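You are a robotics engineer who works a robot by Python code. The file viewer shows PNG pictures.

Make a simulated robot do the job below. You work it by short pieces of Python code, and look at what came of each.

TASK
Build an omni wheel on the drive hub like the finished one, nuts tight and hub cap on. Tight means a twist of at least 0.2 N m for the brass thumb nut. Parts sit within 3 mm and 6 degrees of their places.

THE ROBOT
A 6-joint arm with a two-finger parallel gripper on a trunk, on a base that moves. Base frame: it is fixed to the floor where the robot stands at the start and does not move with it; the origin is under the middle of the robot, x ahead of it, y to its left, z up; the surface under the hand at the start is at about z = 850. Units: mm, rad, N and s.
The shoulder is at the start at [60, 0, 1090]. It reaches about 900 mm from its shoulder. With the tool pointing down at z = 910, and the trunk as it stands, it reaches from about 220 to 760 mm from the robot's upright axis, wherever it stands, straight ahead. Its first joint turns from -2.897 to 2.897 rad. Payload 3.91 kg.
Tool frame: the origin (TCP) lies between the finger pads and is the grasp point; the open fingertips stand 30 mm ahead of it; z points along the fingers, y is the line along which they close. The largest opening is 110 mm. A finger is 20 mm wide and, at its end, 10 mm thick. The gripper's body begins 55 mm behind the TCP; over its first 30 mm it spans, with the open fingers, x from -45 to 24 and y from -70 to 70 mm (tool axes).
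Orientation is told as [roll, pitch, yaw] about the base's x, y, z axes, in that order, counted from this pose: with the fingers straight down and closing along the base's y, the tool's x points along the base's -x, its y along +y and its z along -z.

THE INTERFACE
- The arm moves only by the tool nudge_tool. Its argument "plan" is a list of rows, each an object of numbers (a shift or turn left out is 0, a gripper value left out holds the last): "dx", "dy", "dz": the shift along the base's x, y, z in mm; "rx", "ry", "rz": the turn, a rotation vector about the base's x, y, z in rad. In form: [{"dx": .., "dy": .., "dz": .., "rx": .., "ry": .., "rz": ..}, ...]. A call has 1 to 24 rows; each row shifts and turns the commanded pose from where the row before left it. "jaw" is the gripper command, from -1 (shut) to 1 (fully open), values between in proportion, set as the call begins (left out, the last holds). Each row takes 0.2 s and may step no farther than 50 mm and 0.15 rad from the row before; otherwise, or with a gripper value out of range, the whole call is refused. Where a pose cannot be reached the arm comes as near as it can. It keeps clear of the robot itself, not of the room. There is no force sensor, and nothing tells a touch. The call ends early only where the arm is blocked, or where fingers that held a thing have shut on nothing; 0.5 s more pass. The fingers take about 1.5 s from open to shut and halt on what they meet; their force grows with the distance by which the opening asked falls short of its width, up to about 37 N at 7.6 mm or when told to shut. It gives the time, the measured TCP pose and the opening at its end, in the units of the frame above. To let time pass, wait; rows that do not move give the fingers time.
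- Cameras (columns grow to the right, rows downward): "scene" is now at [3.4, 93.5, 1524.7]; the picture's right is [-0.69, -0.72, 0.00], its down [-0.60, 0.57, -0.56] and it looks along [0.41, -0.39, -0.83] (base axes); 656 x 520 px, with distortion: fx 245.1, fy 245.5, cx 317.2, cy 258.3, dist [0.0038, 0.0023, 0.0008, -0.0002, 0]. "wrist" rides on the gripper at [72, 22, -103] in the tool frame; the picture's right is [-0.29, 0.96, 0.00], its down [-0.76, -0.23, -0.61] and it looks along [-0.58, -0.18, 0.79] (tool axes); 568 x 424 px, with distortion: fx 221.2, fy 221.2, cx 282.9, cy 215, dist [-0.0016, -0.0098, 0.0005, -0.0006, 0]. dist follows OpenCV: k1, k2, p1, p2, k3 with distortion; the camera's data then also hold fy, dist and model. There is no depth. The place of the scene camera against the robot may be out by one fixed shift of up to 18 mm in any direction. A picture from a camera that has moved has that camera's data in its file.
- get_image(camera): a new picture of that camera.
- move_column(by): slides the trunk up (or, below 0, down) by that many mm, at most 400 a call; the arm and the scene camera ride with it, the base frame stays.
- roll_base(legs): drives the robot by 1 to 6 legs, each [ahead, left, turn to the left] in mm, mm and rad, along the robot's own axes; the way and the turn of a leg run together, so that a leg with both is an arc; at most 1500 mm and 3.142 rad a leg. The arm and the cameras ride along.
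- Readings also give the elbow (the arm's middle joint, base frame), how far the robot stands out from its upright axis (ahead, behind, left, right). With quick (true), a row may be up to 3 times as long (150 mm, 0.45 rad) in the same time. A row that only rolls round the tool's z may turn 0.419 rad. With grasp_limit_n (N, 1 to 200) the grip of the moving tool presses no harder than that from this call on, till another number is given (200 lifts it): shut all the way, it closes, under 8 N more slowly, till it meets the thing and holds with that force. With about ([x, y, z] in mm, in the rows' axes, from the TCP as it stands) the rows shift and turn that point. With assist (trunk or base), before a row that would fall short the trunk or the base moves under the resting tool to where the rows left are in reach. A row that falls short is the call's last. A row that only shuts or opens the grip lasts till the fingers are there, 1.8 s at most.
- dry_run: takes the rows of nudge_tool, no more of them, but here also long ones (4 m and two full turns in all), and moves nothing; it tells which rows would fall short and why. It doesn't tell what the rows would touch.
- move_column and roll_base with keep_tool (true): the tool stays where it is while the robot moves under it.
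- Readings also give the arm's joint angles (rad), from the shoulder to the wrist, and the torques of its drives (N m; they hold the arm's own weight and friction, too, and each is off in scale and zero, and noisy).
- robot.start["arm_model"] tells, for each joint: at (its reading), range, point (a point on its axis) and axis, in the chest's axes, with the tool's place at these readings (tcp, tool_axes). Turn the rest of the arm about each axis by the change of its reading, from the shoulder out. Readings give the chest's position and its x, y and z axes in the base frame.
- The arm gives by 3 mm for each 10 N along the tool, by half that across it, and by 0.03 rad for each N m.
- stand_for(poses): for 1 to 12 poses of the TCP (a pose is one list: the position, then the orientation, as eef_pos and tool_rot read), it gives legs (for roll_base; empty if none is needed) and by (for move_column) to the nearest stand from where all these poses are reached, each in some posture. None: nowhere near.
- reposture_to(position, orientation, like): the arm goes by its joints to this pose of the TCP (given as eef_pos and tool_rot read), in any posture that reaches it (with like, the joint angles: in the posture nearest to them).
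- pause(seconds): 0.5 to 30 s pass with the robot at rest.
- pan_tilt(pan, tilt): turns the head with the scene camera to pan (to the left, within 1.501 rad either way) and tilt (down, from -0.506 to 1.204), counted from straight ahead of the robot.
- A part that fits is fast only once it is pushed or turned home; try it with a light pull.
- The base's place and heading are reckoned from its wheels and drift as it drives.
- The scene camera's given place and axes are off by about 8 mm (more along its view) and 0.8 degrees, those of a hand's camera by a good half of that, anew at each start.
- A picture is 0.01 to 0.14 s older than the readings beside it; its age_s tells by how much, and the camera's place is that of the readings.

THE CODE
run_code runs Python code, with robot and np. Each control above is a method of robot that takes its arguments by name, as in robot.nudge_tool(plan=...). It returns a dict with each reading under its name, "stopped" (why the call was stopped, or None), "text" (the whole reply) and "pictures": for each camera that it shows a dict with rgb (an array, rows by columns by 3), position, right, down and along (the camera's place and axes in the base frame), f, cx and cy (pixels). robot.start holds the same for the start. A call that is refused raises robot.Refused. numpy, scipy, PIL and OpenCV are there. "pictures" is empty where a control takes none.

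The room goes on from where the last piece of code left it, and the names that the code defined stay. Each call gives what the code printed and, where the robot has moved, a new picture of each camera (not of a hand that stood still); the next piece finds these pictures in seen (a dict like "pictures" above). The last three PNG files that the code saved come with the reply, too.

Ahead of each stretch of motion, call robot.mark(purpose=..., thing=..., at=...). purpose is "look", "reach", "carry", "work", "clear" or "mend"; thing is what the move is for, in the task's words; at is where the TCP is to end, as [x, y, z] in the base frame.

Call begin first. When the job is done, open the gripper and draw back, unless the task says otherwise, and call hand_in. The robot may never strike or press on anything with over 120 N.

Request:
begin()

```text
The code runs in /workdir/runs/start0.
time: 0.0
eef_pos: [351.6, 63.4, 1230.6]
tool_rot: [-0.001, 0.001, -0.001]
grip_width: 110.2
joint angles: [-0.215, -0.024, 0.0, 1.555, 0.0, 1.611, 0.215]
joint torques: [-0.13, -5.76, 0.5, -7.81, 0.01, 0.08, -0.02]
elbow: [22.4, -7.0, 1453.9]
trunk travel left (down, up): [-530.0, 60.0]
robot x, y, heading: [0.8, -2.0, -0.001]
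stands out: [397.0, 296.0, 296.0, 296.0]
chest position: [-0.1, 0.2, 1088.6]
chest axes: [[1.0, 0.0, -0.0001], [0.0, 1.0, -0.0005], [0.0001, 0.0005, 1.0]]
head pan, tilt: [-0.761, 0.974]
at 0 s; pictures: scene, wrist
```

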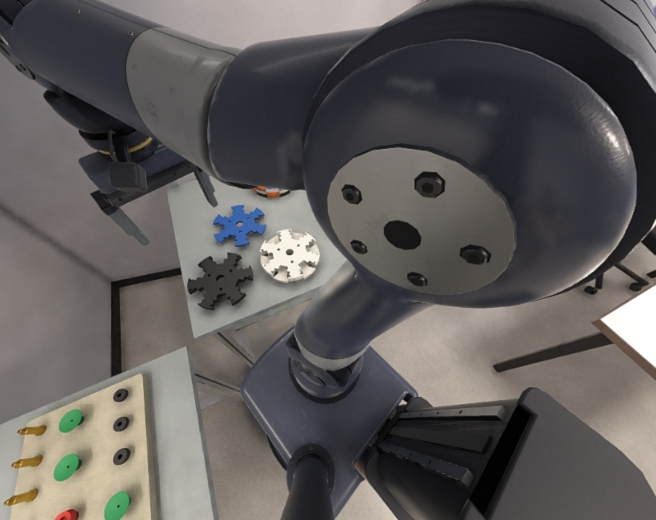

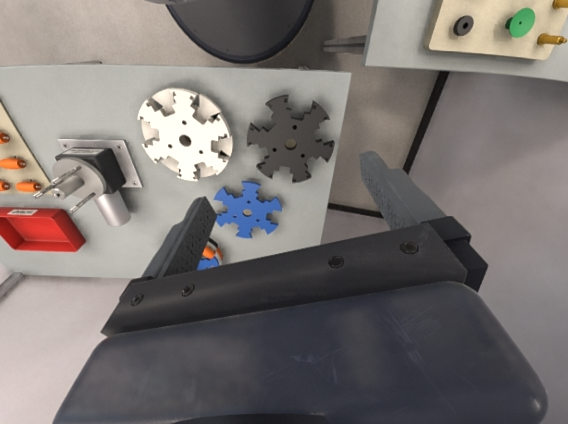

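```python
import numpy as np, cv2
from PIL import Image
s=robot.start
for k,v in s.items():
    if k!='pictures': print(k, v)
for c,p in s['pictures'].items():
    print(c,{k:(v if k!='rgb' else v.shape) for k,v in p.items()})
    Image.fromarray(p['rgb']).resize((p['rgb'].shape[1]*2,p['rgb'].shape[0]*2),Image.LANCZOS).save(f'{c}0.png')
print([m for m in dir(robot) if not m.startswith('_')])
```

```text
stopped None
text time: 0.0
eef_pos: [351.6, 63.4, 1230.6]
tool_rot: [-0.001, 0.001, -0.001]
grip_width: 110.2
joint angles: [-0.215, -0.024, 0.0, 1.555, 0.0, 1.611, 0.215]
joint torques: [-0.13, -5.76, 0.5, -7.81, 0.01, 0.08, -0.02]
elbow: [22.4, -7.0, 1453.9]
trunk travel left (down, up): [-530.0, 60.0]
robot x, y, heading: [0.8, -2.0, -0.001]
stands out: [397.0, 296.0, 296.0, 296.0]
chest position: [-0.1, 0.2, 1088.6]
chest axes: [[1.0, 0.0, -0.0001], [0.0, 1.0, -0.0005], [0.0001, 0.0005, 1.0]]
head pan, tilt: [-0.761, 0.974]
time 0.0
eef_pos [351.6, 63.4, 1230.6]
tool_rot [-0.001, 0.001, -0.001]
grip_width 110.2
joint angles [-0.215, -0.024, 0.0, 1.555, 0.0, 1.611, 0.215]
joint torques [-0.13, -5.76, 0.5, -7.81, 0.01, 0.08, -0.02]
elbow [22.4, -7.0, 1453.9]
trunk travel left (down, up) [-530.0, 60.0]
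robot x, y, heading [0.8, -2.0, -0.001]
stands out [397.0, 296.0, 296.0, 296.0]
chest position [-0.1, 0.2, 1088.6]
chest axes [[1.0, 0.0, -0.0001], [0.0, 1.0, -0.0005], [0.0001, 0.0005, 1.0]]
head pan, tilt [-0.761, 0.974]
arm_model {'at': [-0.21485, -0.02391, 0.0, 1.55474, -0.00035, 1.61076, 0.2152], 'range': [[-2.86234, 2.86234], [-1.46608, 2.05949], [0.0, 0.0], [0.03491, 2.6529], [-2.86234, 2.86234], [-2.00713, 2.00713], [-3.00197, 3.00197]], 'point': [[59.9, -0.5, -165.5], [59.9, -0.6, 0.2], [57.3, -1.2, 109.3], [22.1, -9.0, 363.3], [128.2, 14.2, 337.7], [351.3, 62.9, 346.9], [351.3, 62.9, 276.9]], 'axis': [[0.0001, 0.0005, -1.0], [-0.2132, 0.977, 0.0005], [0.0, 0.0, 0.0], [-0.2132, 0.977, 0.0005], [0.9762, 0.213, 0.0402], [-0.2132, 0.977, 0.0001], [0.0002, 0.0002, -1.0]], 'slides': [False, False, False, False, False, False, False], 'tcp': [351.3, 62.9, 141.9], 'tool_axes': [[-1.0, 0.0004, -0.0002], [0.0004, 1.0, 0.0002], [0.0002, 0.0002, -1.0]]}
scene {'position': array([   3.4,   93.5, 1524.7]), 'right': array([-6.891e-01, -7.247e-01,  4.000e-04]), 'down': array([-0.5997,  0.5699, -0.5617]), 'along': array([ 0.4068, -0.3873, -0.8273]), 'f': 245.1, 'cx': 317.2, 'cy': 258.3, 'fy': 245.5, 'dist': array([ 0.0038,  0.0023,  0.0008, -0.0002,  0.    ]), 'model': 'radial', 'age_s': 0.018, 'rgb': (520, 656, 3)}
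wrist {'position': array([ 279.4,   86.8, 1334.4]), 'right': array([ 0.2907,  0.9568, -0.0014]), 'down': array([ 0.7594, -0.2299,  0.6087]), 'along': array([ 0.582 , -0.178 , -0.7935]), 'f': 221.2, 'cx': 282.9, 'cy': 215.0, 'fy': 221.2, 'dist': array([-0.0016, -0.0098,  0.0005, -0.0006,  0.    ]), 'model': 'radial', 'age_s': 0.039, 'rgb': (424, 568, 3)}
['Refused', 'start']
at 0 s; pictures: scene0.png, wrist0.png
```

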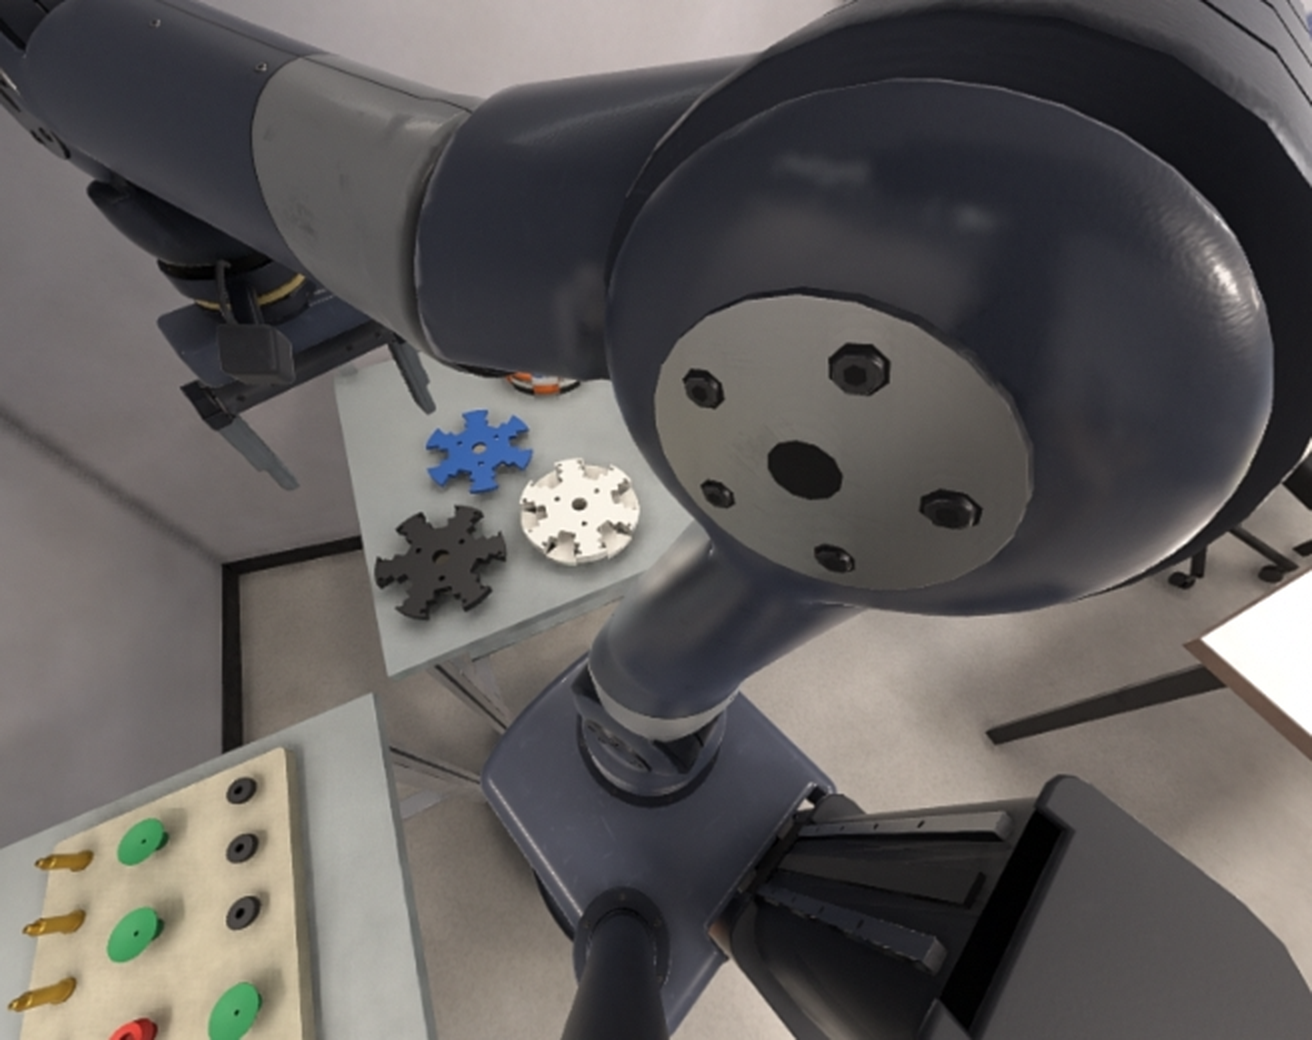

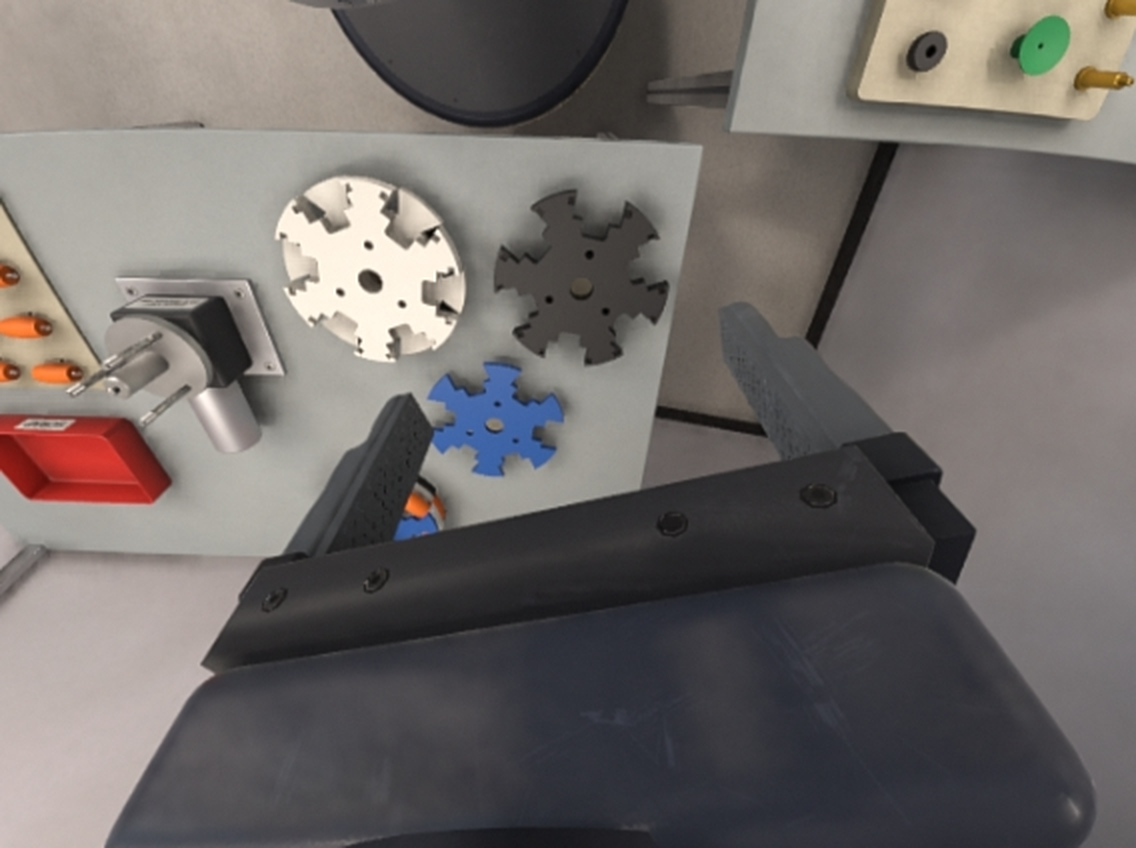

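```python
import pickle, os
from scipy.spatial.transform import Rotation as Rot
PICS={}
def K_of(p): return np.array([[p['f'],0,p['cx']],[0,p.get('fy',p['f']),p['cy']],[0,0,1.]])
def Rc_of(p):
    R=np.array([p['right'],p['down'],p['along']],float)
    u,_,vt=np.linalg.svd(R); return u@vt
def ray(p,u,v):
    xy=cv2.undistortPoints(np.array([[[u,v]]],float),K_of(p),np.array(p['dist'],float))[0,0]
    d=Rc_of(p).T@np.array([xy[0],xy[1],1.]); return np.array(p['position'],float), d/np.linalg.norm(d)
def onz(p,u,v,z):
    o,d=ray(p,u,v); return o+d*(z-o[2])/d[2]
def proj(p,X):
    X=np.atleast_2d(np.array(X,float)); R=Rc_of(p)
    c=(X-np.array(p['position']))@R.T
    return cv2.projectPoints(c,np.zeros(3),np.zeros(3),K_of(p),np.array(p['dist'],float))[0][:,0]
def tri(obs):
    A=np.zeros((3,3));b=np.zeros(3);L=[]
    for p,u,v in obs:
        o,d=ray(p,u,v);M=np.eye(3)-np.outer(d,d);A+=M;b+=M@o;L.append((o,M))
    X=np.linalg.solve(A,b); return X,[round(float(np.linalg.norm(M@(X-o))),2) for o,M in L]
def crop(p,x0,y0,x1,y1,name,sc=None,grid=10,pts=None,gamma=1.0):
    rgb=p['rgb']; 
    x0=max(0,int(x0));y0=max(0,int(y0));x1=min(rgb.shape[1],int(x1));y1=min(rgb.shape[0],int(y1))
    if sc is None: sc=max(1,int(min(1200/(x1-x0),1000/(y1-y0))))
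    a=rgb[y0:y1,x0:x1]
    if gamma!=1.0: a=(255*(a/255.)**gamma).astype(np.uint8)
    a=cv2.resize(a,None,fx=sc,fy=sc,interpolation=cv2.INTER_CUBIC).copy()
    if grid:
        for x in range((x0//grid+1)*grid,x1,grid):
            X=int((x-x0+.5)*sc); cv2.line(a,(X,0),(X,8),(255,255,0),1); cv2.line(a,(X,a.shape[0]-8),(X,a.shape[0]),(255,255,0),1)
            if grid*sc>=40 or (x//grid)%2==0: cv2.putText(a,str(x),(X-12,20),0,.4,(255,255,0),1)
        for y in range((y0//grid+1)*grid,y1,grid):
            Y=int((y-y0+.5)*sc); cv2.line(a,(0,Y),(8,Y),(255,255,0),1); cv2.line(a,(a.shape[1]-8,Y),(a.shape[1],Y),(255,255,0),1)
            if grid*sc>=20 or (y//grid)%2==0: cv2.putText(a,str(y),(10,Y+4),0,.4,(255,255,0),1)
    if pts is not None:
        for q in pts:
            cv2.circle(a,(int(round((q[0]-x0+.5)*sc)),int(round((q[1]-y0+.5)*sc))),1,(0,255,0) if len(q)<3 else q[2],-1)
    Image.fromarray(a).save(name+'.png')
def full(p,name): crop(p,0,0,2000,2000,name,sc=2,grid=50)
def snap(cam,key=None):
    r=robot.get_image(camera=cam); p=r['pictures'][cam]; p['eef']=np.array(r.get('eef_pos',[0,0,0])); p['rot']=np.array(r.get('tool_rot',[0,0,0]))
    if key: PICS[key]=p
    return p
PICS['s0']=s['pictures']['scene'];PICS['w0']=s['pictures']['wrist']
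w=PICS['w0']
for n,(u,v) in dict(white=(185,141),black=(290.5,144),blue=(247,212.5),hub=(100,163),tray=(40,235),corner=(350,73),corner2=(364,66),fin=(205,265),roll=(12,163)).items(): print(n,onz(w,u,v,850).round())
w=PICS['s0']
for n,(u,v) in dict(white=(290,253),black=(220,278),blue=(240,224),corner=(194,338),corner2=(187,347),g=(70,421),b=(30,431)).items(): print(n,onz(w,u,v,850).round())
robot.mark(purpose="look",thing="parts on the side table",at=[351.6,63.4,1230.6])
r=robot.pan_tilt(pan=1.2,tilt=1.1); print(r['text'])
```

```text
white [ 376. -168.  850.]
black [450.  52. 850.]
blue [ 598. -113.  850.]
hub [ 362. -389.  850.]
tray [ 495. -746.  850.]
corner [353. 194. 850.]
corner2 [350. 220. 850.]
fin [ 761. -332.  850.]
roll [ 296. -597.  850.]
white [ 414. -171.  850.]
black [492.  51. 850.]
blue [ 641. -122.  850.]
corner [377. 201. 850.]
corner2 [368. 226. 850.]
g [399. 493. 850.]
b [440. 561. 850.]
time: 2.3
eef_pos: [351.6, 63.0, 1230.4]
tool_rot: [-0.003, 0.001, -0.001]
grip_width: 110.2
joint angles: [-0.215, -0.024, 0.0, 1.555, 0.0, 1.611, 0.215]
joint torques: [-0.15, -5.75, 0.46, -7.72, 0.01, 0.08, -0.02]
elbow: [22.4, -7.0, 1453.9]
trunk travel left (down, up): [-530.0, 60.0]
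robot x, y, heading: [0.8, -2.0, -0.001]
stands out: [397.0, 296.0, 296.0, 296.0]
chest position: [-0.1, 0.2, 1088.6]
chest axes: [[1.0, 0.0, -0.0001], [0.0, 1.0, -0.0006], [0.0001, 0.0006, 1.0]]
head pan, tilt: [1.201, 1.101]
at 2 s; pictures: scene, wrist
```

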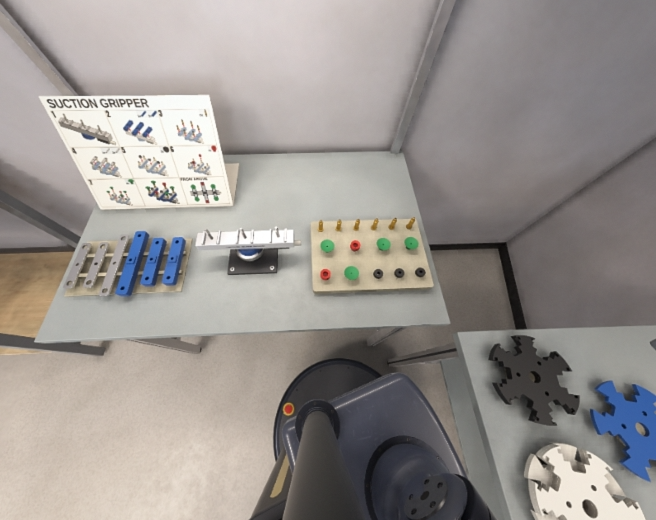

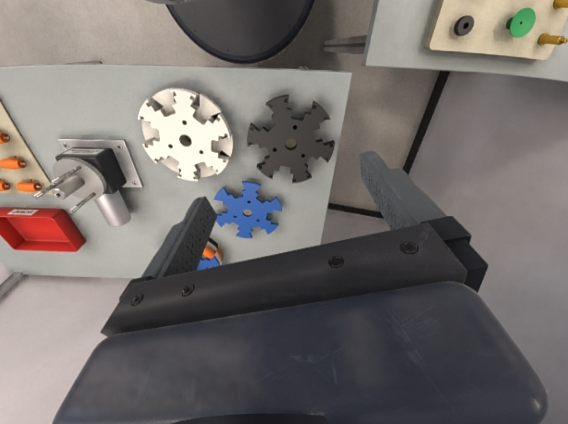

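```python
PICS['s1']=seen['scene']
w=PICS['w0'];s0=PICS['s0'];s1=PICS['s1']
print({k:v for k,v in s1.items() if k!='rgb'})
print('white',tri([(w,185,141),(s0,290,253),(s1,590,508)]))
print('black',tri([(w,290.5,144),(s0,220,278),(s1,535,378)]))
print('blue',tri([(w,247,212.5),(s0,240,224),(s1,642,430)]))
print('corner',tri([(w,350,73),(s0,194,338),(s1,457,332)]))
print('corner2',tri([(w,364,66),(s0,187,347),(s1,450,323)]))
for uv in [(350,73),(0,67),(320,245),(20,275),(140,277)]: print(uv,onz(w,*uv,850).round())
for uv in [(194,338),(320,287),(167,188)]: print(uv,onz(s0,*uv,850).round())
for uv in [(450,323),(35,342),(403,153),(457,332),(484,519),(655,325)]: print(uv,onz(s1,*uv,850).round())
crop(w,0,60,240,290,'a')
crop(w,120,70,350,280,'b')
```

```text
{'position': array([ -32.4,  224.5, 1514.4]), 'right': array([ 9.325e-01, -3.611e-01,  1.000e-04]), 'down': array([-0.322 , -0.8316, -0.4526]), 'along': array([ 0.1636,  0.422 , -0.8917]), 'f': 245.1, 'cx': 317.2, 'cy': 258.3, 'fy': 245.5, 'dist': array([ 0.0038,  0.0023,  0.0008, -0.0002,  0.    ]), 'model': 'radial', 'age_s': 0.022}
white (array([ 367.11770817, -141.98079531,  906.51875277]), [3.74, 11.52, 8.23])
black (array([429.86824636,  57.77543225, 914.18986186]), [2.74, 12.84, 10.92])
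blue (array([565.52843466, -93.81007968, 907.79995181]), [5.56, 16.17, 10.77])
corner (array([355.99891351, 197.76822851, 862.09858231]), [7.8, 12.16, 9.59])
corner2 (array([353.22851844, 223.97079396, 856.23715558]), [7.24, 9.73, 7.68])
(350, 73) [353. 194. 850.]
(0, 67) [ 140. -432.  850.]
(320, 245) [779.  54. 850.]
(20, 275) [  620. -1007.   850.]
(140, 277) [ 752. -585.  850.]
(194, 338) [377. 201. 850.]
(320, 287) [ 252. -155.  850.]
(167, 188) [1015.  -15.  850.]
(450, 323) [351. 230. 850.]
(35, 342) [-673.  577.  850.]
(403, 153) [566. 846. 850.]
(457, 332) [354. 204. 850.]
(484, 519) [ 188. -112.  850.]
(655, 325) [850.  34. 850.]
at 2 s; pictures: a.png, b.png
```

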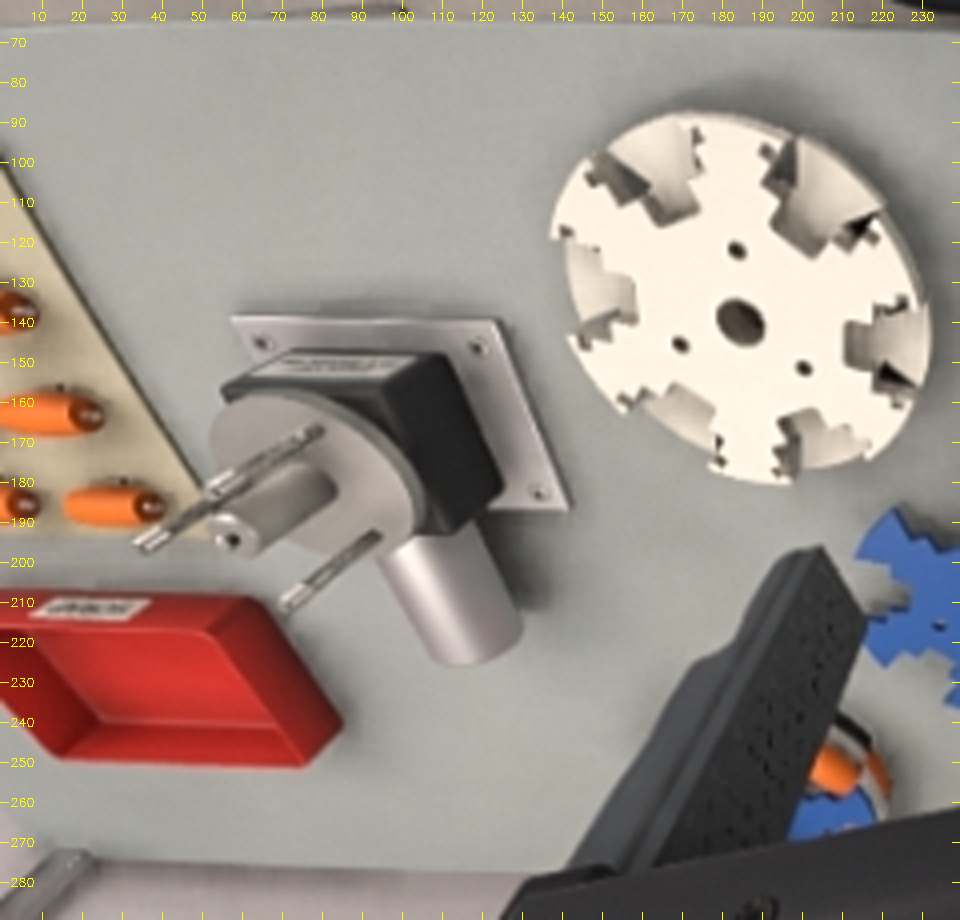

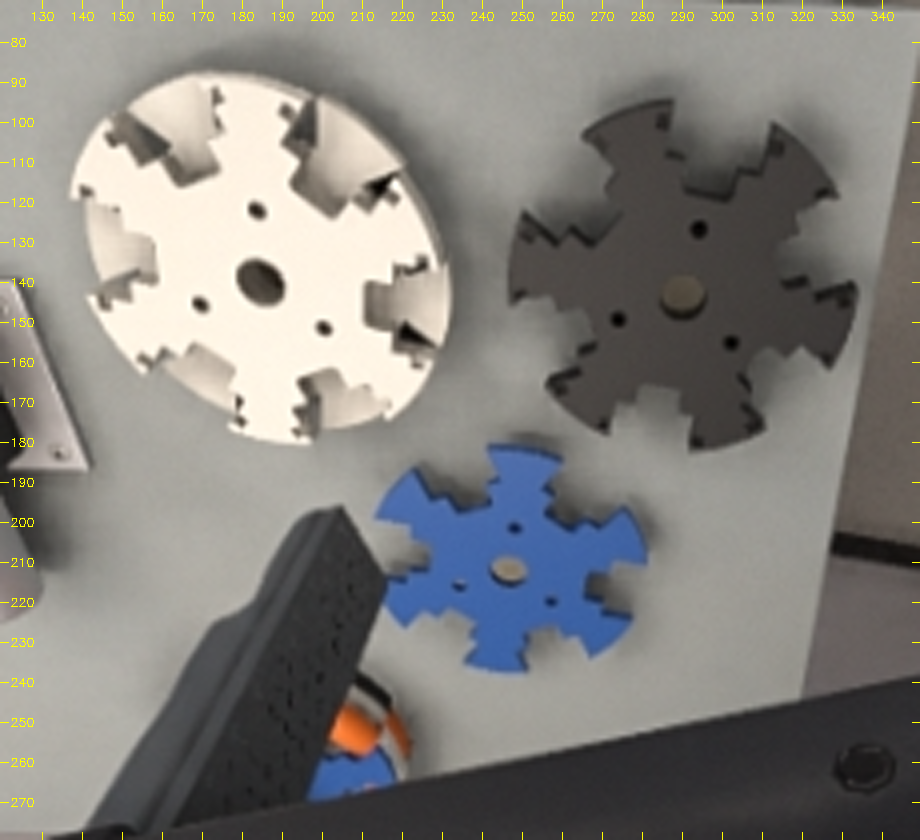

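```python
for n,uv,z in [('foot',(495,368),0),('wt corner',(594,322),750),('wt2',(655,286),750),('wt3',(655,372),750),('chair',(591,289),0),('chair2',(636,286),0),('leg',(250,365),0),('leg2',(240,390),0)]:
    X=onz(s0,*uv,z); print(n,X.round(), 'u,n',round(X@[-.32,-.947,0]),round(X@[.947,-.32,0]))
for n,uv,z in [('leg',(388,362),0),('leg',(372,343),0)]:
    X=onz(s1,*uv,z); print(n,X.round(), 'u,n',round(X@[-.32,-.947,0]),round(X@[.947,-.32,0]))
for n,uv,z in [('leg',(324,45),0),('leg',(100,62),0),('leg',(305,68),0),('base',(245,62),200),('base',(167,5),200),('base',(312,5),200)]:
    X=onz(w,*uv,z); print(n,X.round(), 'u,n',round(X@[-.32,-.947,0]),round(X@[.947,-.32,0]))
crop(s0,150,160,430,420,'a'); crop(w,0,0,400,100,'b'); crop(s1,250,290,656,520,'c')
```

```text
foot [-503. -838.    0.] u,n 954 -208
wt corner [-410. -747.  750.] u,n 838 -150
wt2 [ -516. -1048.   750.] u,n 1158 -153
wt3 [-569. -702.  750.] u,n 847 -314
chair [ -730. -1813.     0.] u,n 1951 -111
chair2 [ -931. -2061.     0.] u,n 2250 -222
leg [481. 176.  -0.] u,n -321 399
leg2 [412. 289.   0.] u,n -406 298
leg [383. 179.   0.] u,n -292 305
leg [345. 304.   0.] u,n -398 229
leg [331. 276.   0.] u,n -367 225
leg [  65. -809.   -0.] u,n 745 320
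leg [396. 166.   0.] u,n -284 322
base [284. -84. 200.] u,n -12 295
base [  28. -295.  200.] u,n 271 121
base [190. 227. 200.] u,n -276 107
at 2 s; pictures: a.png, b.png, c.png
```

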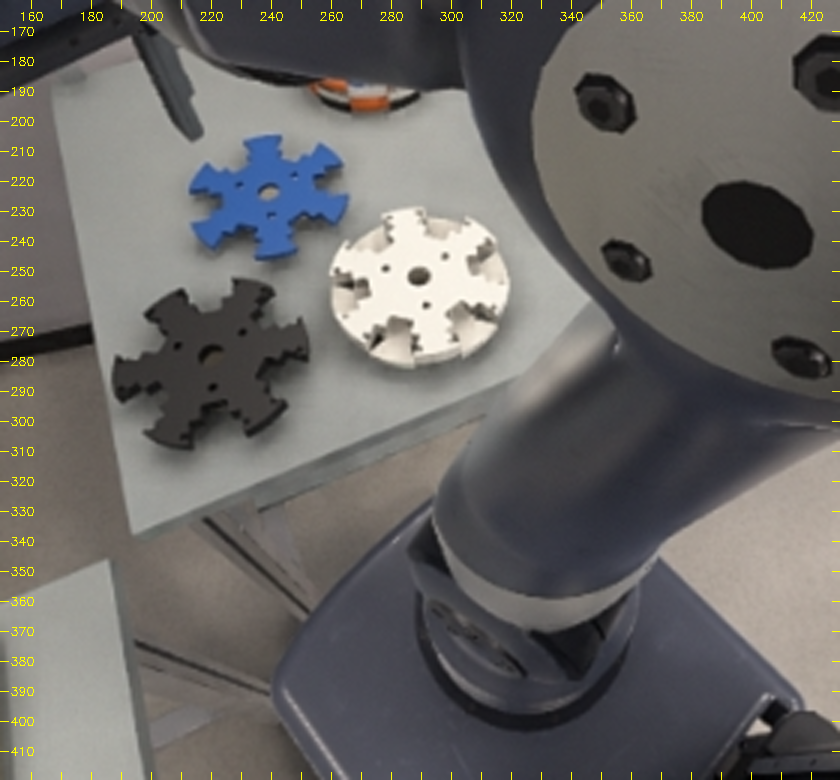

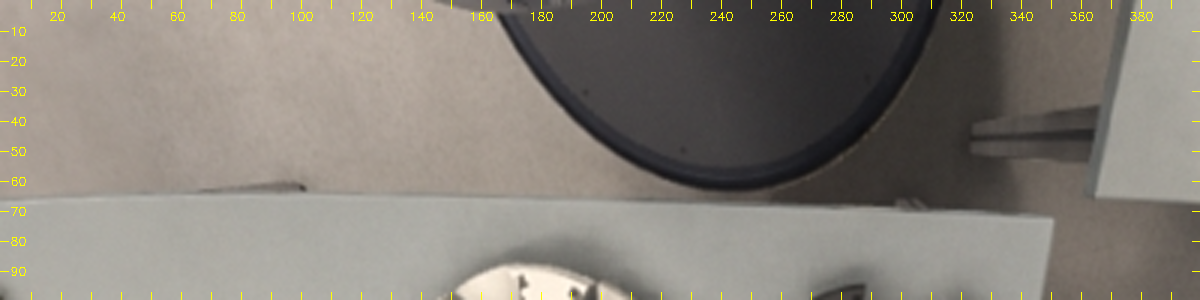

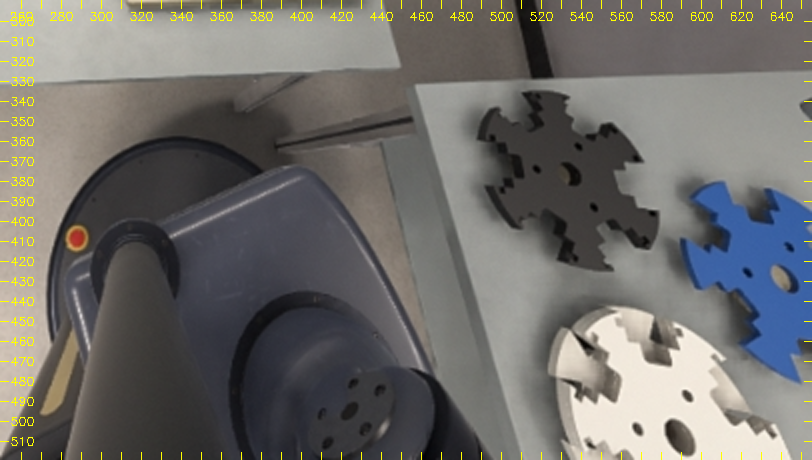

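```python
robot.mark(purpose="reach",thing="drive hub and wheel parts",at=[260,-296,1230])
r=robot.roll_base(legs=[[-52,-255,-0.327]]); print(r['text'])
r=robot.pan_tilt(pan=-0.15,tilt=0.95); print(r['text'])
```

```text
time: 4.3
eef_pos: [266.4, -283.6, 1231.1]
tool_rot: [-0.003, 0.001, -0.31]
grip_width: 110.2
joint angles: [-0.215, -0.024, 0.0, 1.553, 0.0, 1.611, 0.215]
joint torques: [-0.48, -5.37, 0.49, -7.97, -0.08, 0.14, 0.01]
elbow: [-73.9, -254.1, 1452.3]
trunk travel left (down, up): [-530.0, 60.0]
robot x, y, heading: [-88.2, -237.2, -0.308]
stands out: [398.0, 296.0, 296.0, 296.0]
chest position: [-87.6, -237.9, 1089.1]
chest axes: [[0.9523, -0.3051, -0.0001], [0.3051, 0.9523, -0.0008], [0.0004, 0.0008, 1.0]]
head pan, tilt: [1.201, 1.101]
time: 6.2
eef_pos: [266.3, -283.9, 1231.2]
tool_rot: [-0.003, 0.001, -0.31]
grip_width: 110.2
joint angles: [-0.215, -0.023, 0.0, 1.553, 0.0, 1.611, 0.216]
joint torques: [-0.05, -5.74, 0.5, -7.75, 0.01, 0.08, -0.02]
elbow: [-73.9, -254.1, 1452.3]
trunk travel left (down, up): [-530.0, 60.0]
robot x, y, heading: [-88.2, -237.1, -0.306]
stands out: [398.0, 296.0, 296.0, 296.0]
chest position: [-87.7, -238.2, 1089.1]
chest axes: [[0.9524, -0.3048, -0.0001], [0.3048, 0.9524, -0.0005], [0.0003, 0.0005, 1.0]]
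head pan, tilt: [-0.148, 0.951]
at 6 s; pictures: scene, wrist
```

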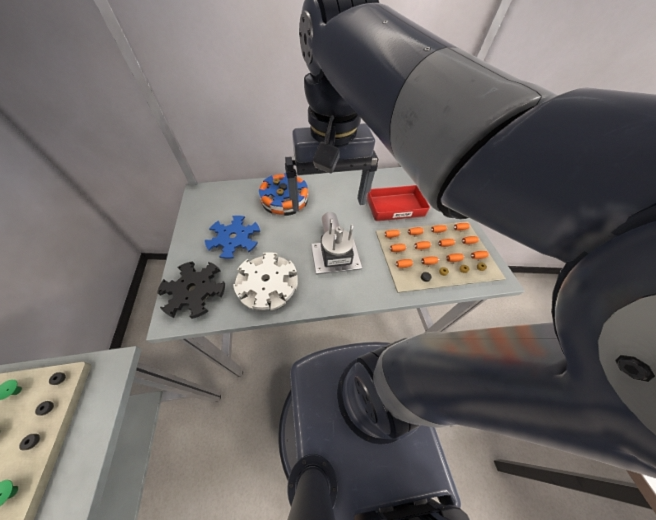

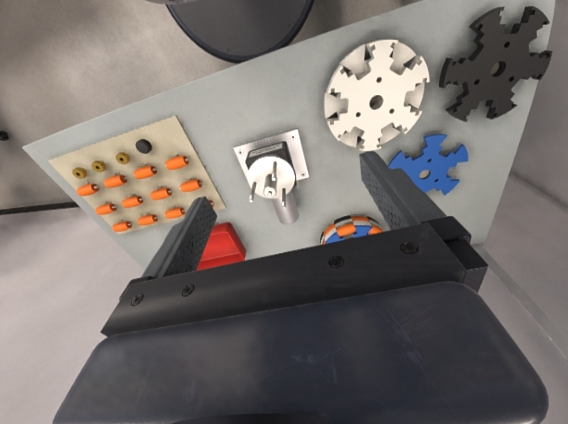

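```python
def snap(cam,key=None,n=6):
    acc=None
    for i in range(n):
        r=robot.get_image(camera=cam); p=r['pictures'][cam]
        acc=p['rgb'].astype(float) if acc is None else acc+p['rgb']
    p=dict(p); p['rgb']=(acc/n).round().astype(np.uint8)
    for k in ('eef_pos','tool_rot','grip_width','joint angles'):
        if k in r: p[k]=np.array(r[k])
    if key: PICS[key]=p; pickle.dump(PICS,open('pics.pkl','wb'))
    return p
r=robot.get_image(camera='wrist'); print(r.keys(), r['text'])
s2=snap('scene','s2'); w2=snap('wrist','w2')
print({k:v for k,v in w2.items() if k!='rgb'})
crop(s2,240,160,380,285,'a'); crop(s2,360,175,525,300,'b'); crop(w2,40,105,320,275,'c')
```

```text
dict_keys(['stopped', 'text', 'taken', 'pictures']) taken
{'position': array([ 204.1, -239.8, 1334.1]), 'right': array([5.689e-01, 8.225e-01, 5.000e-04]), 'down': array([ 0.6528, -0.4519,  0.6079]), 'along': array([ 0.5002, -0.3455, -0.794 ]), 'f': 221.2, 'cx': 282.9, 'cy': 215.0, 'fy': 221.2, 'dist': array([-0.0016, -0.0098,  0.0005, -0.0006,  0.    ]), 'model': 'radial', 'age_s': 0.017}
at 6 s; pictures: a.png, b.png, c.png
```

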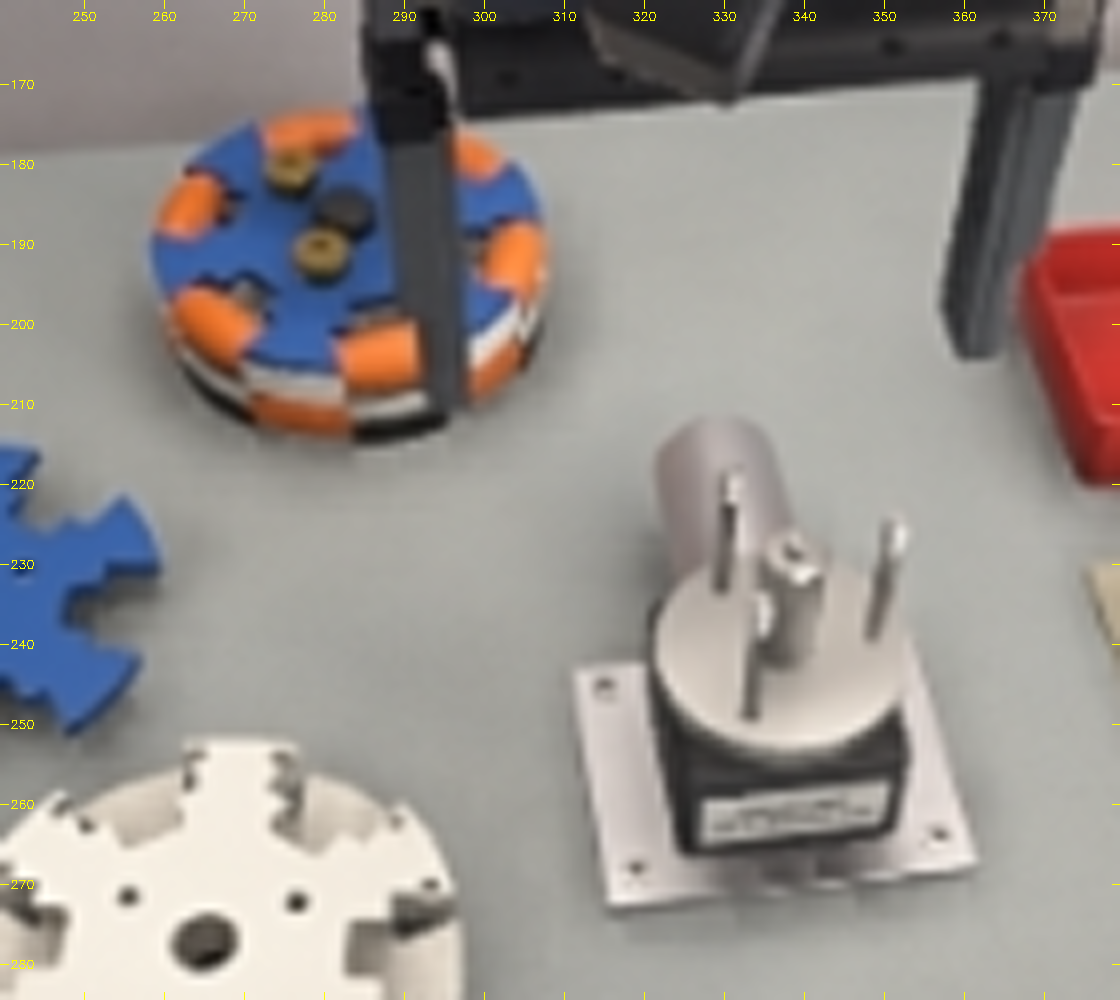

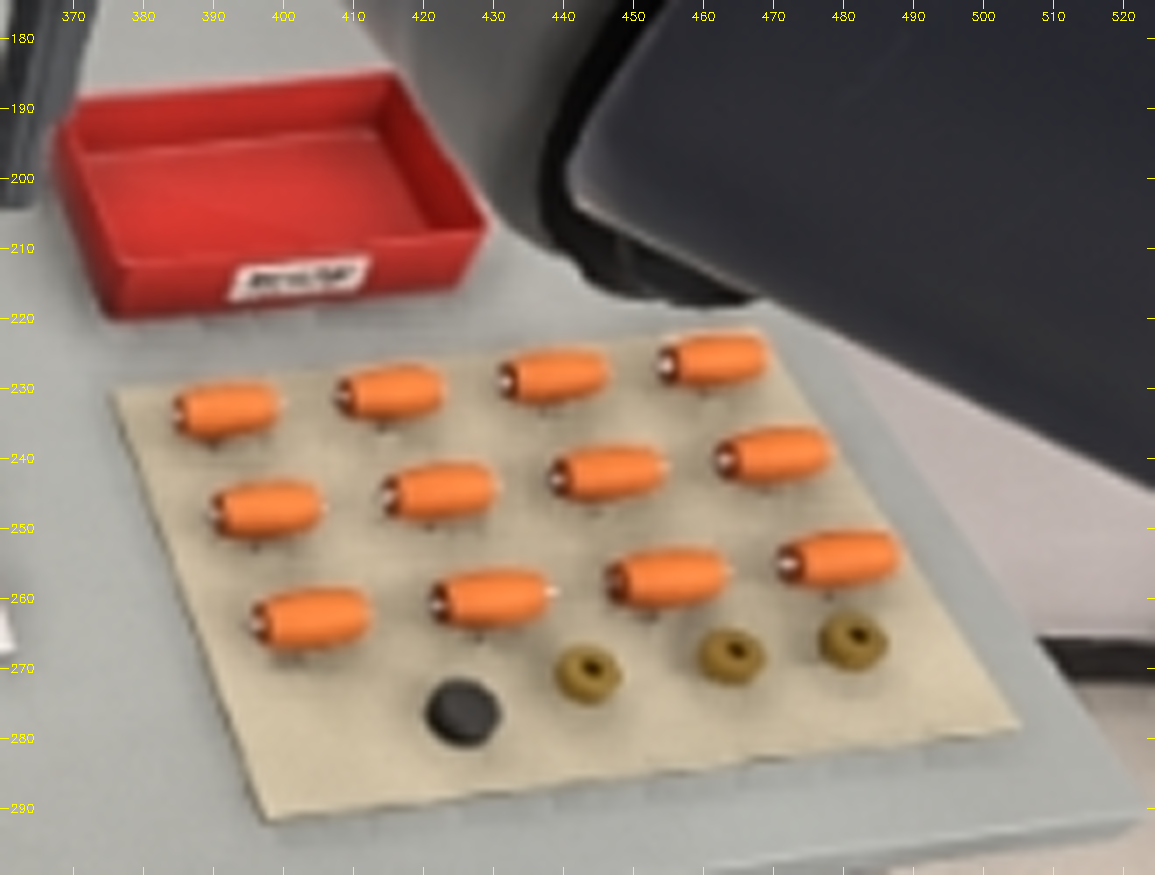

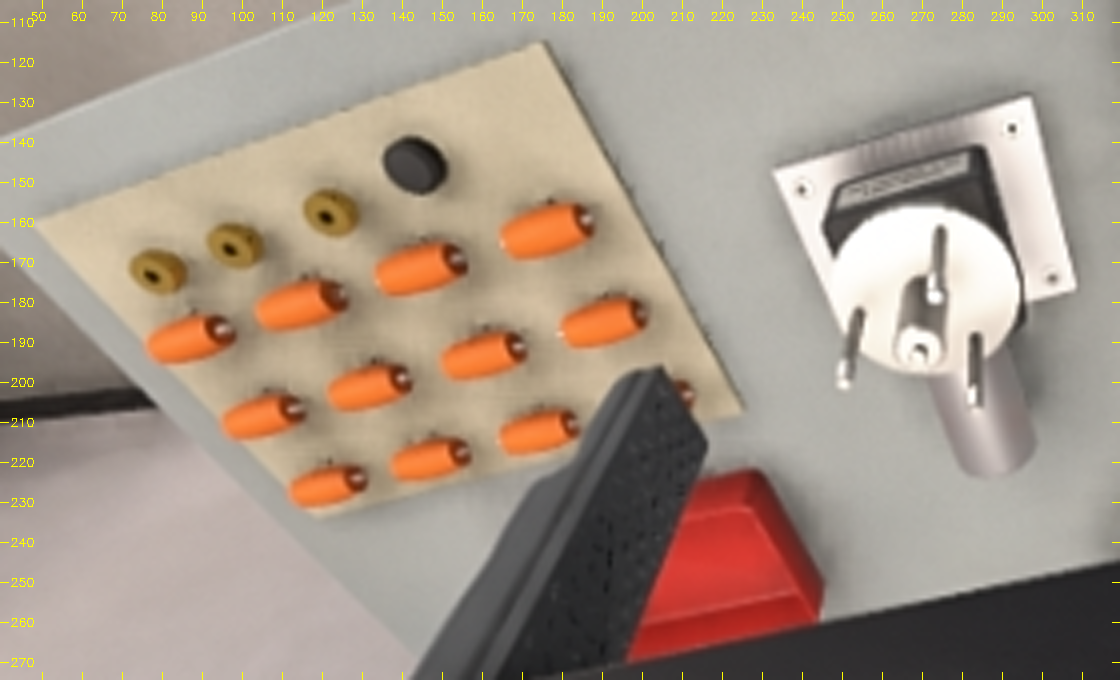

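```python
R0=np.diag([-1.,1,-1])
def Rtool(rot): return Rot.from_euler('xyz',rot).as_matrix()@R0
for p,e,ro in [(PICS['w0'],[351.6,63.4,1230.6],[-0.001,0.001,-0.001]),(w2,[266.3,-283.9,1231.2],[-0.003,0.001,-0.31])]:
    Rt=Rtool(ro); print(Rt.T@(p['position']-np.array(e))); print((Rc_of(p)@Rt).round(4))
Rt=Rtool([-0.003,0.001,-0.31]); e=np.array([266.3,-283.9,1231.2])
P=[]
for sy in(-1,1):
    for x in(-10,10):
        for z in np.linspace(-30,30,13): P.append([x,sy*55,z])
        P.append([x,sy*65,30])
P=np.array(P); uv=proj(w2,P@Rt.T+e)
crop(w2,140,180,240,290,'a',pts=uv,gamma=.6); crop(w2,345,135,460,240,'b',pts=uv,gamma=.6)
crop(w2,315,0,568,205,'c',gamma=.8)
```

```text
[  72.32712777   23.22404894 -103.75100067]
[[-2.898e-01  9.571e-01  1.000e-04]
 [-7.590e-01 -2.297e-01 -6.092e-01]
 [-5.830e-01 -1.766e-01  7.930e-01]]
[  72.79109755   22.71467832 -102.89586729]
[[-0.2909  0.9568 -0.0037]
 [-0.759  -0.2331 -0.608 ]
 [-0.5826 -0.1741  0.7939]]
at 6 s; pictures: a.png, b.png, c.png
```

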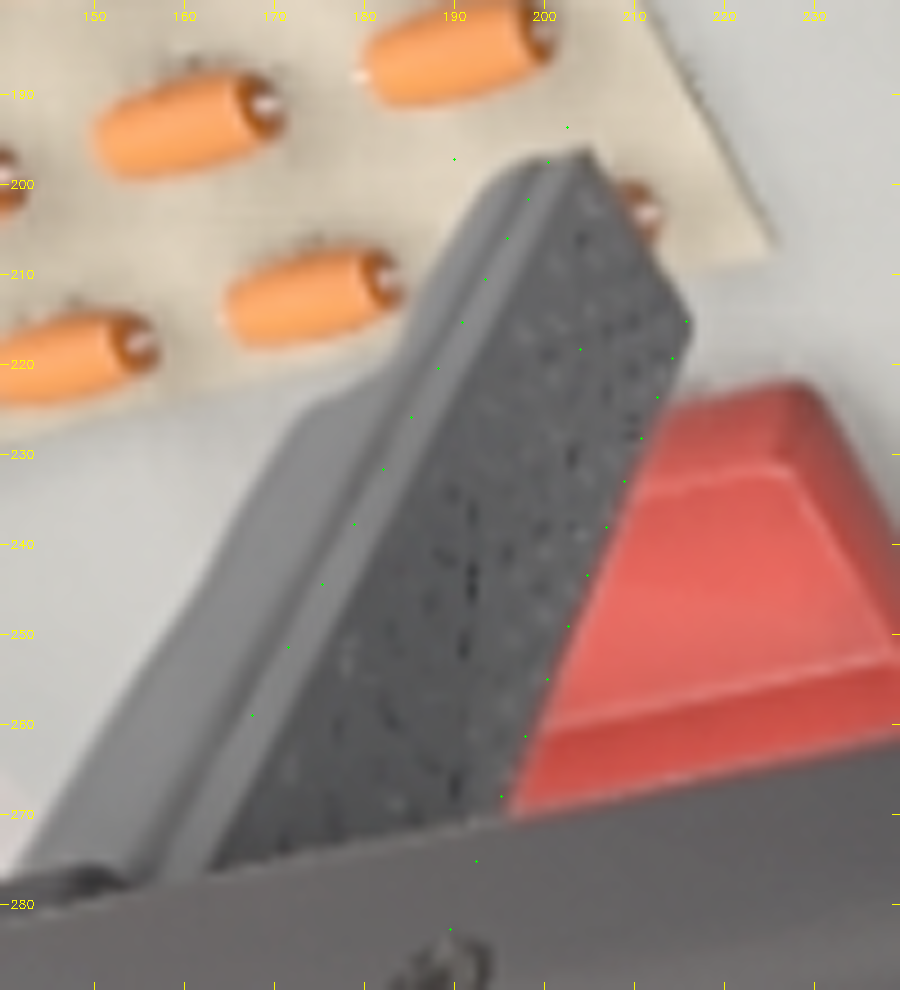

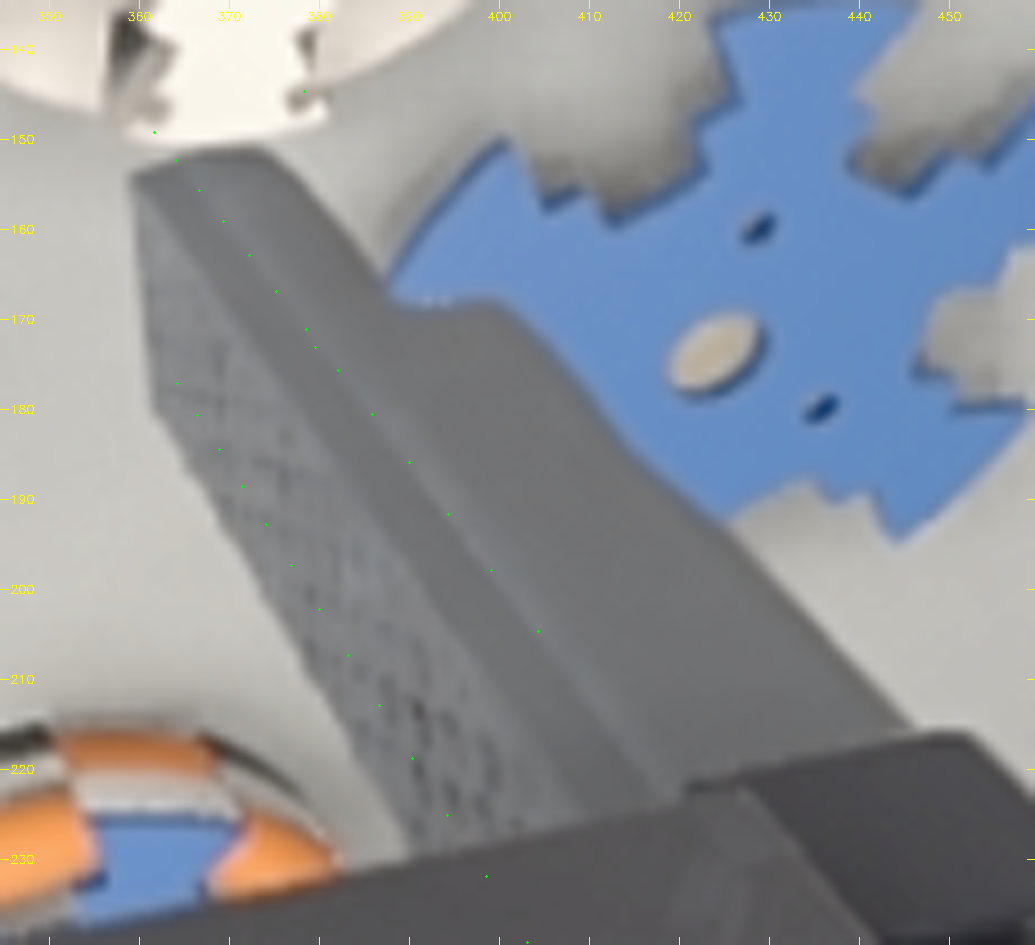

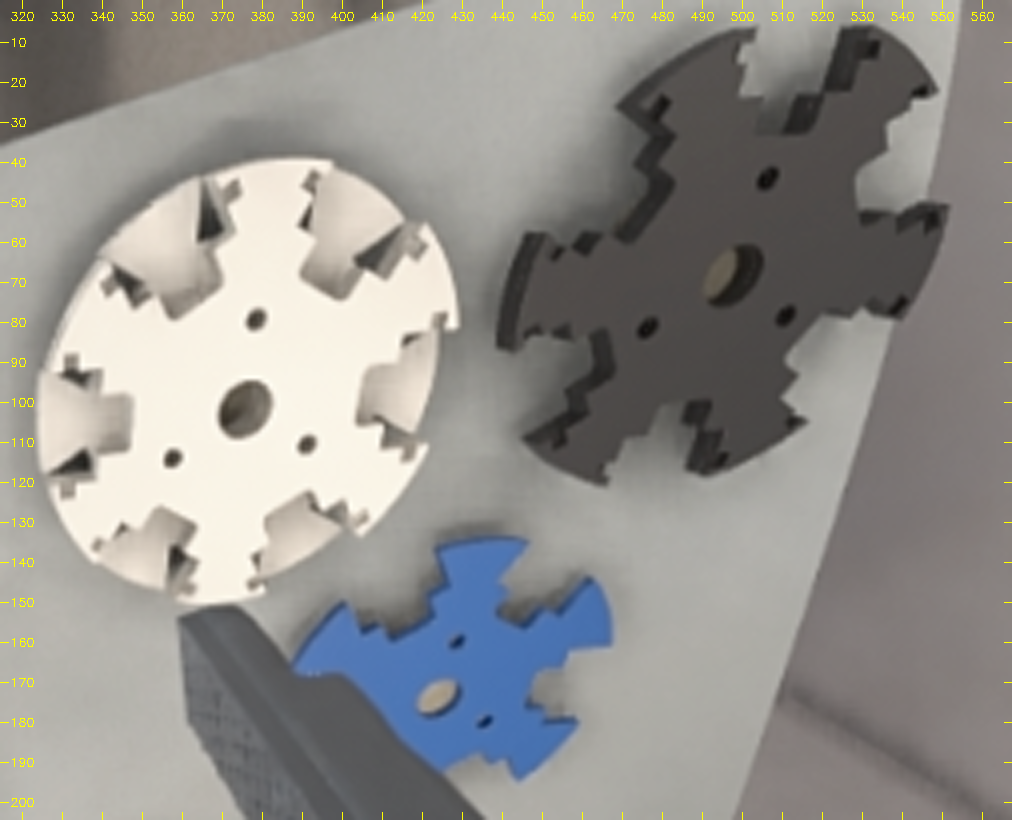

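```python
w0=PICS['w0']
F=dict(At=[(52,183),(273.3,178.5)],Bt=[(35,196),(250.3,199.7)],Ct=[(71,211),(283,204.5)],Ab=[(79,167),(274.5,162)],Cb=[(94,193.5),(283.3,189)],boss=[(57.5,194.3),(269.3,192)],
 s1=[(65,145.3),(239.8,152)],s2=[(118.7,146.5),(292.5,136.5)],s3=[(134,183),(302.6,174)],
 wc=[(184.7,140),(375.7,101.7)],w1=[(183.7,122),(378.5,79.2)],w2=[(169.6,145.5),(357.6,114)],w3=[(200.5,151.4),(391.2,110.5)],
 kc=[(290.3,143.5),(497.7,68.2)],k1=[(294.2,126.7),(506.4,44)],k2=[(274,149.2),(476.3,81.4)],k3=[(302.3,155.1),(510.7,78.4)],
 bc=[(246.7,212.3),(424,174)],b1=[(248.2,201.4),(428.8,159.8)],b3=[(257.3,220),(435.8,180)])
X={}
for k,(a,b) in F.items():
    X[k],e_=tri([(w0,*a),(w2,*b)]); print(k,X[k].round(1),e_)
for k,uv in dict(r1=(176,162),r4=(87,189),r12=(121,226),cap=(143,145.5),n1=(121,158.3),n3=(77.5,173)).items(): print(k,onz(w2,*uv,868).round())
```

```text
At [ 342.  -355.   997.7] [0.42, 0.42]
Bt [ 354.2 -416.5  994.1] [0.85, 0.85]
Ct [ 398.4 -373.1  996.8] [1.6, 1.6]
Ab [ 342.2 -354.7  932.3] [0.33, 0.33]
Cb [ 401.4 -375.   931.6] [0.08, 0.08]
boss [ 365.6 -381.6  985.8] [0.01, 0.01]
s1 [ 303.8 -425.5  857.2] [0.55, 0.55]
s2 [ 341.8 -309.9  859.1] [0.09, 0.09]
s3 [ 428.  -338.   860.9] [0.41, 0.41]
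wc [ 366.  -146.3  890.8] [0.06, 0.06]
w1 [ 334.9 -129.3  890.4] [0.09, 0.09]
w2 [ 366.8 -181.9  890.9] [0.12, 0.12]
w3 [ 396.4 -127.8  891. ] [0.18, 0.18]
kc [437.9  54.  880.5] [0.07, 0.07]
k1 [407.1  70.7 881.3] [0.49, 0.49]
k2 [439.2  18.  881.1] [0.31, 0.31]
k3 [468.5  72.  881.8] [0.58, 0.58]
bc [ 582.5 -104.7  872.3] [0.04, 0.04]
b1 [551.3 -87.4 873.5] [0.11, 0.11]
b3 [612.4 -86.3 875. ] [0.22, 0.22]
r1 [ 238. -554.  868.]
r4 [ 159. -791.  868.]
r12 [ 274. -832.  868.]
cap [ 173. -582.  868.]
n1 [ 162. -648.  868.]
n3 [ 123. -766.  868.]
at 6 s; pictures: none, as the robot has not moved
```

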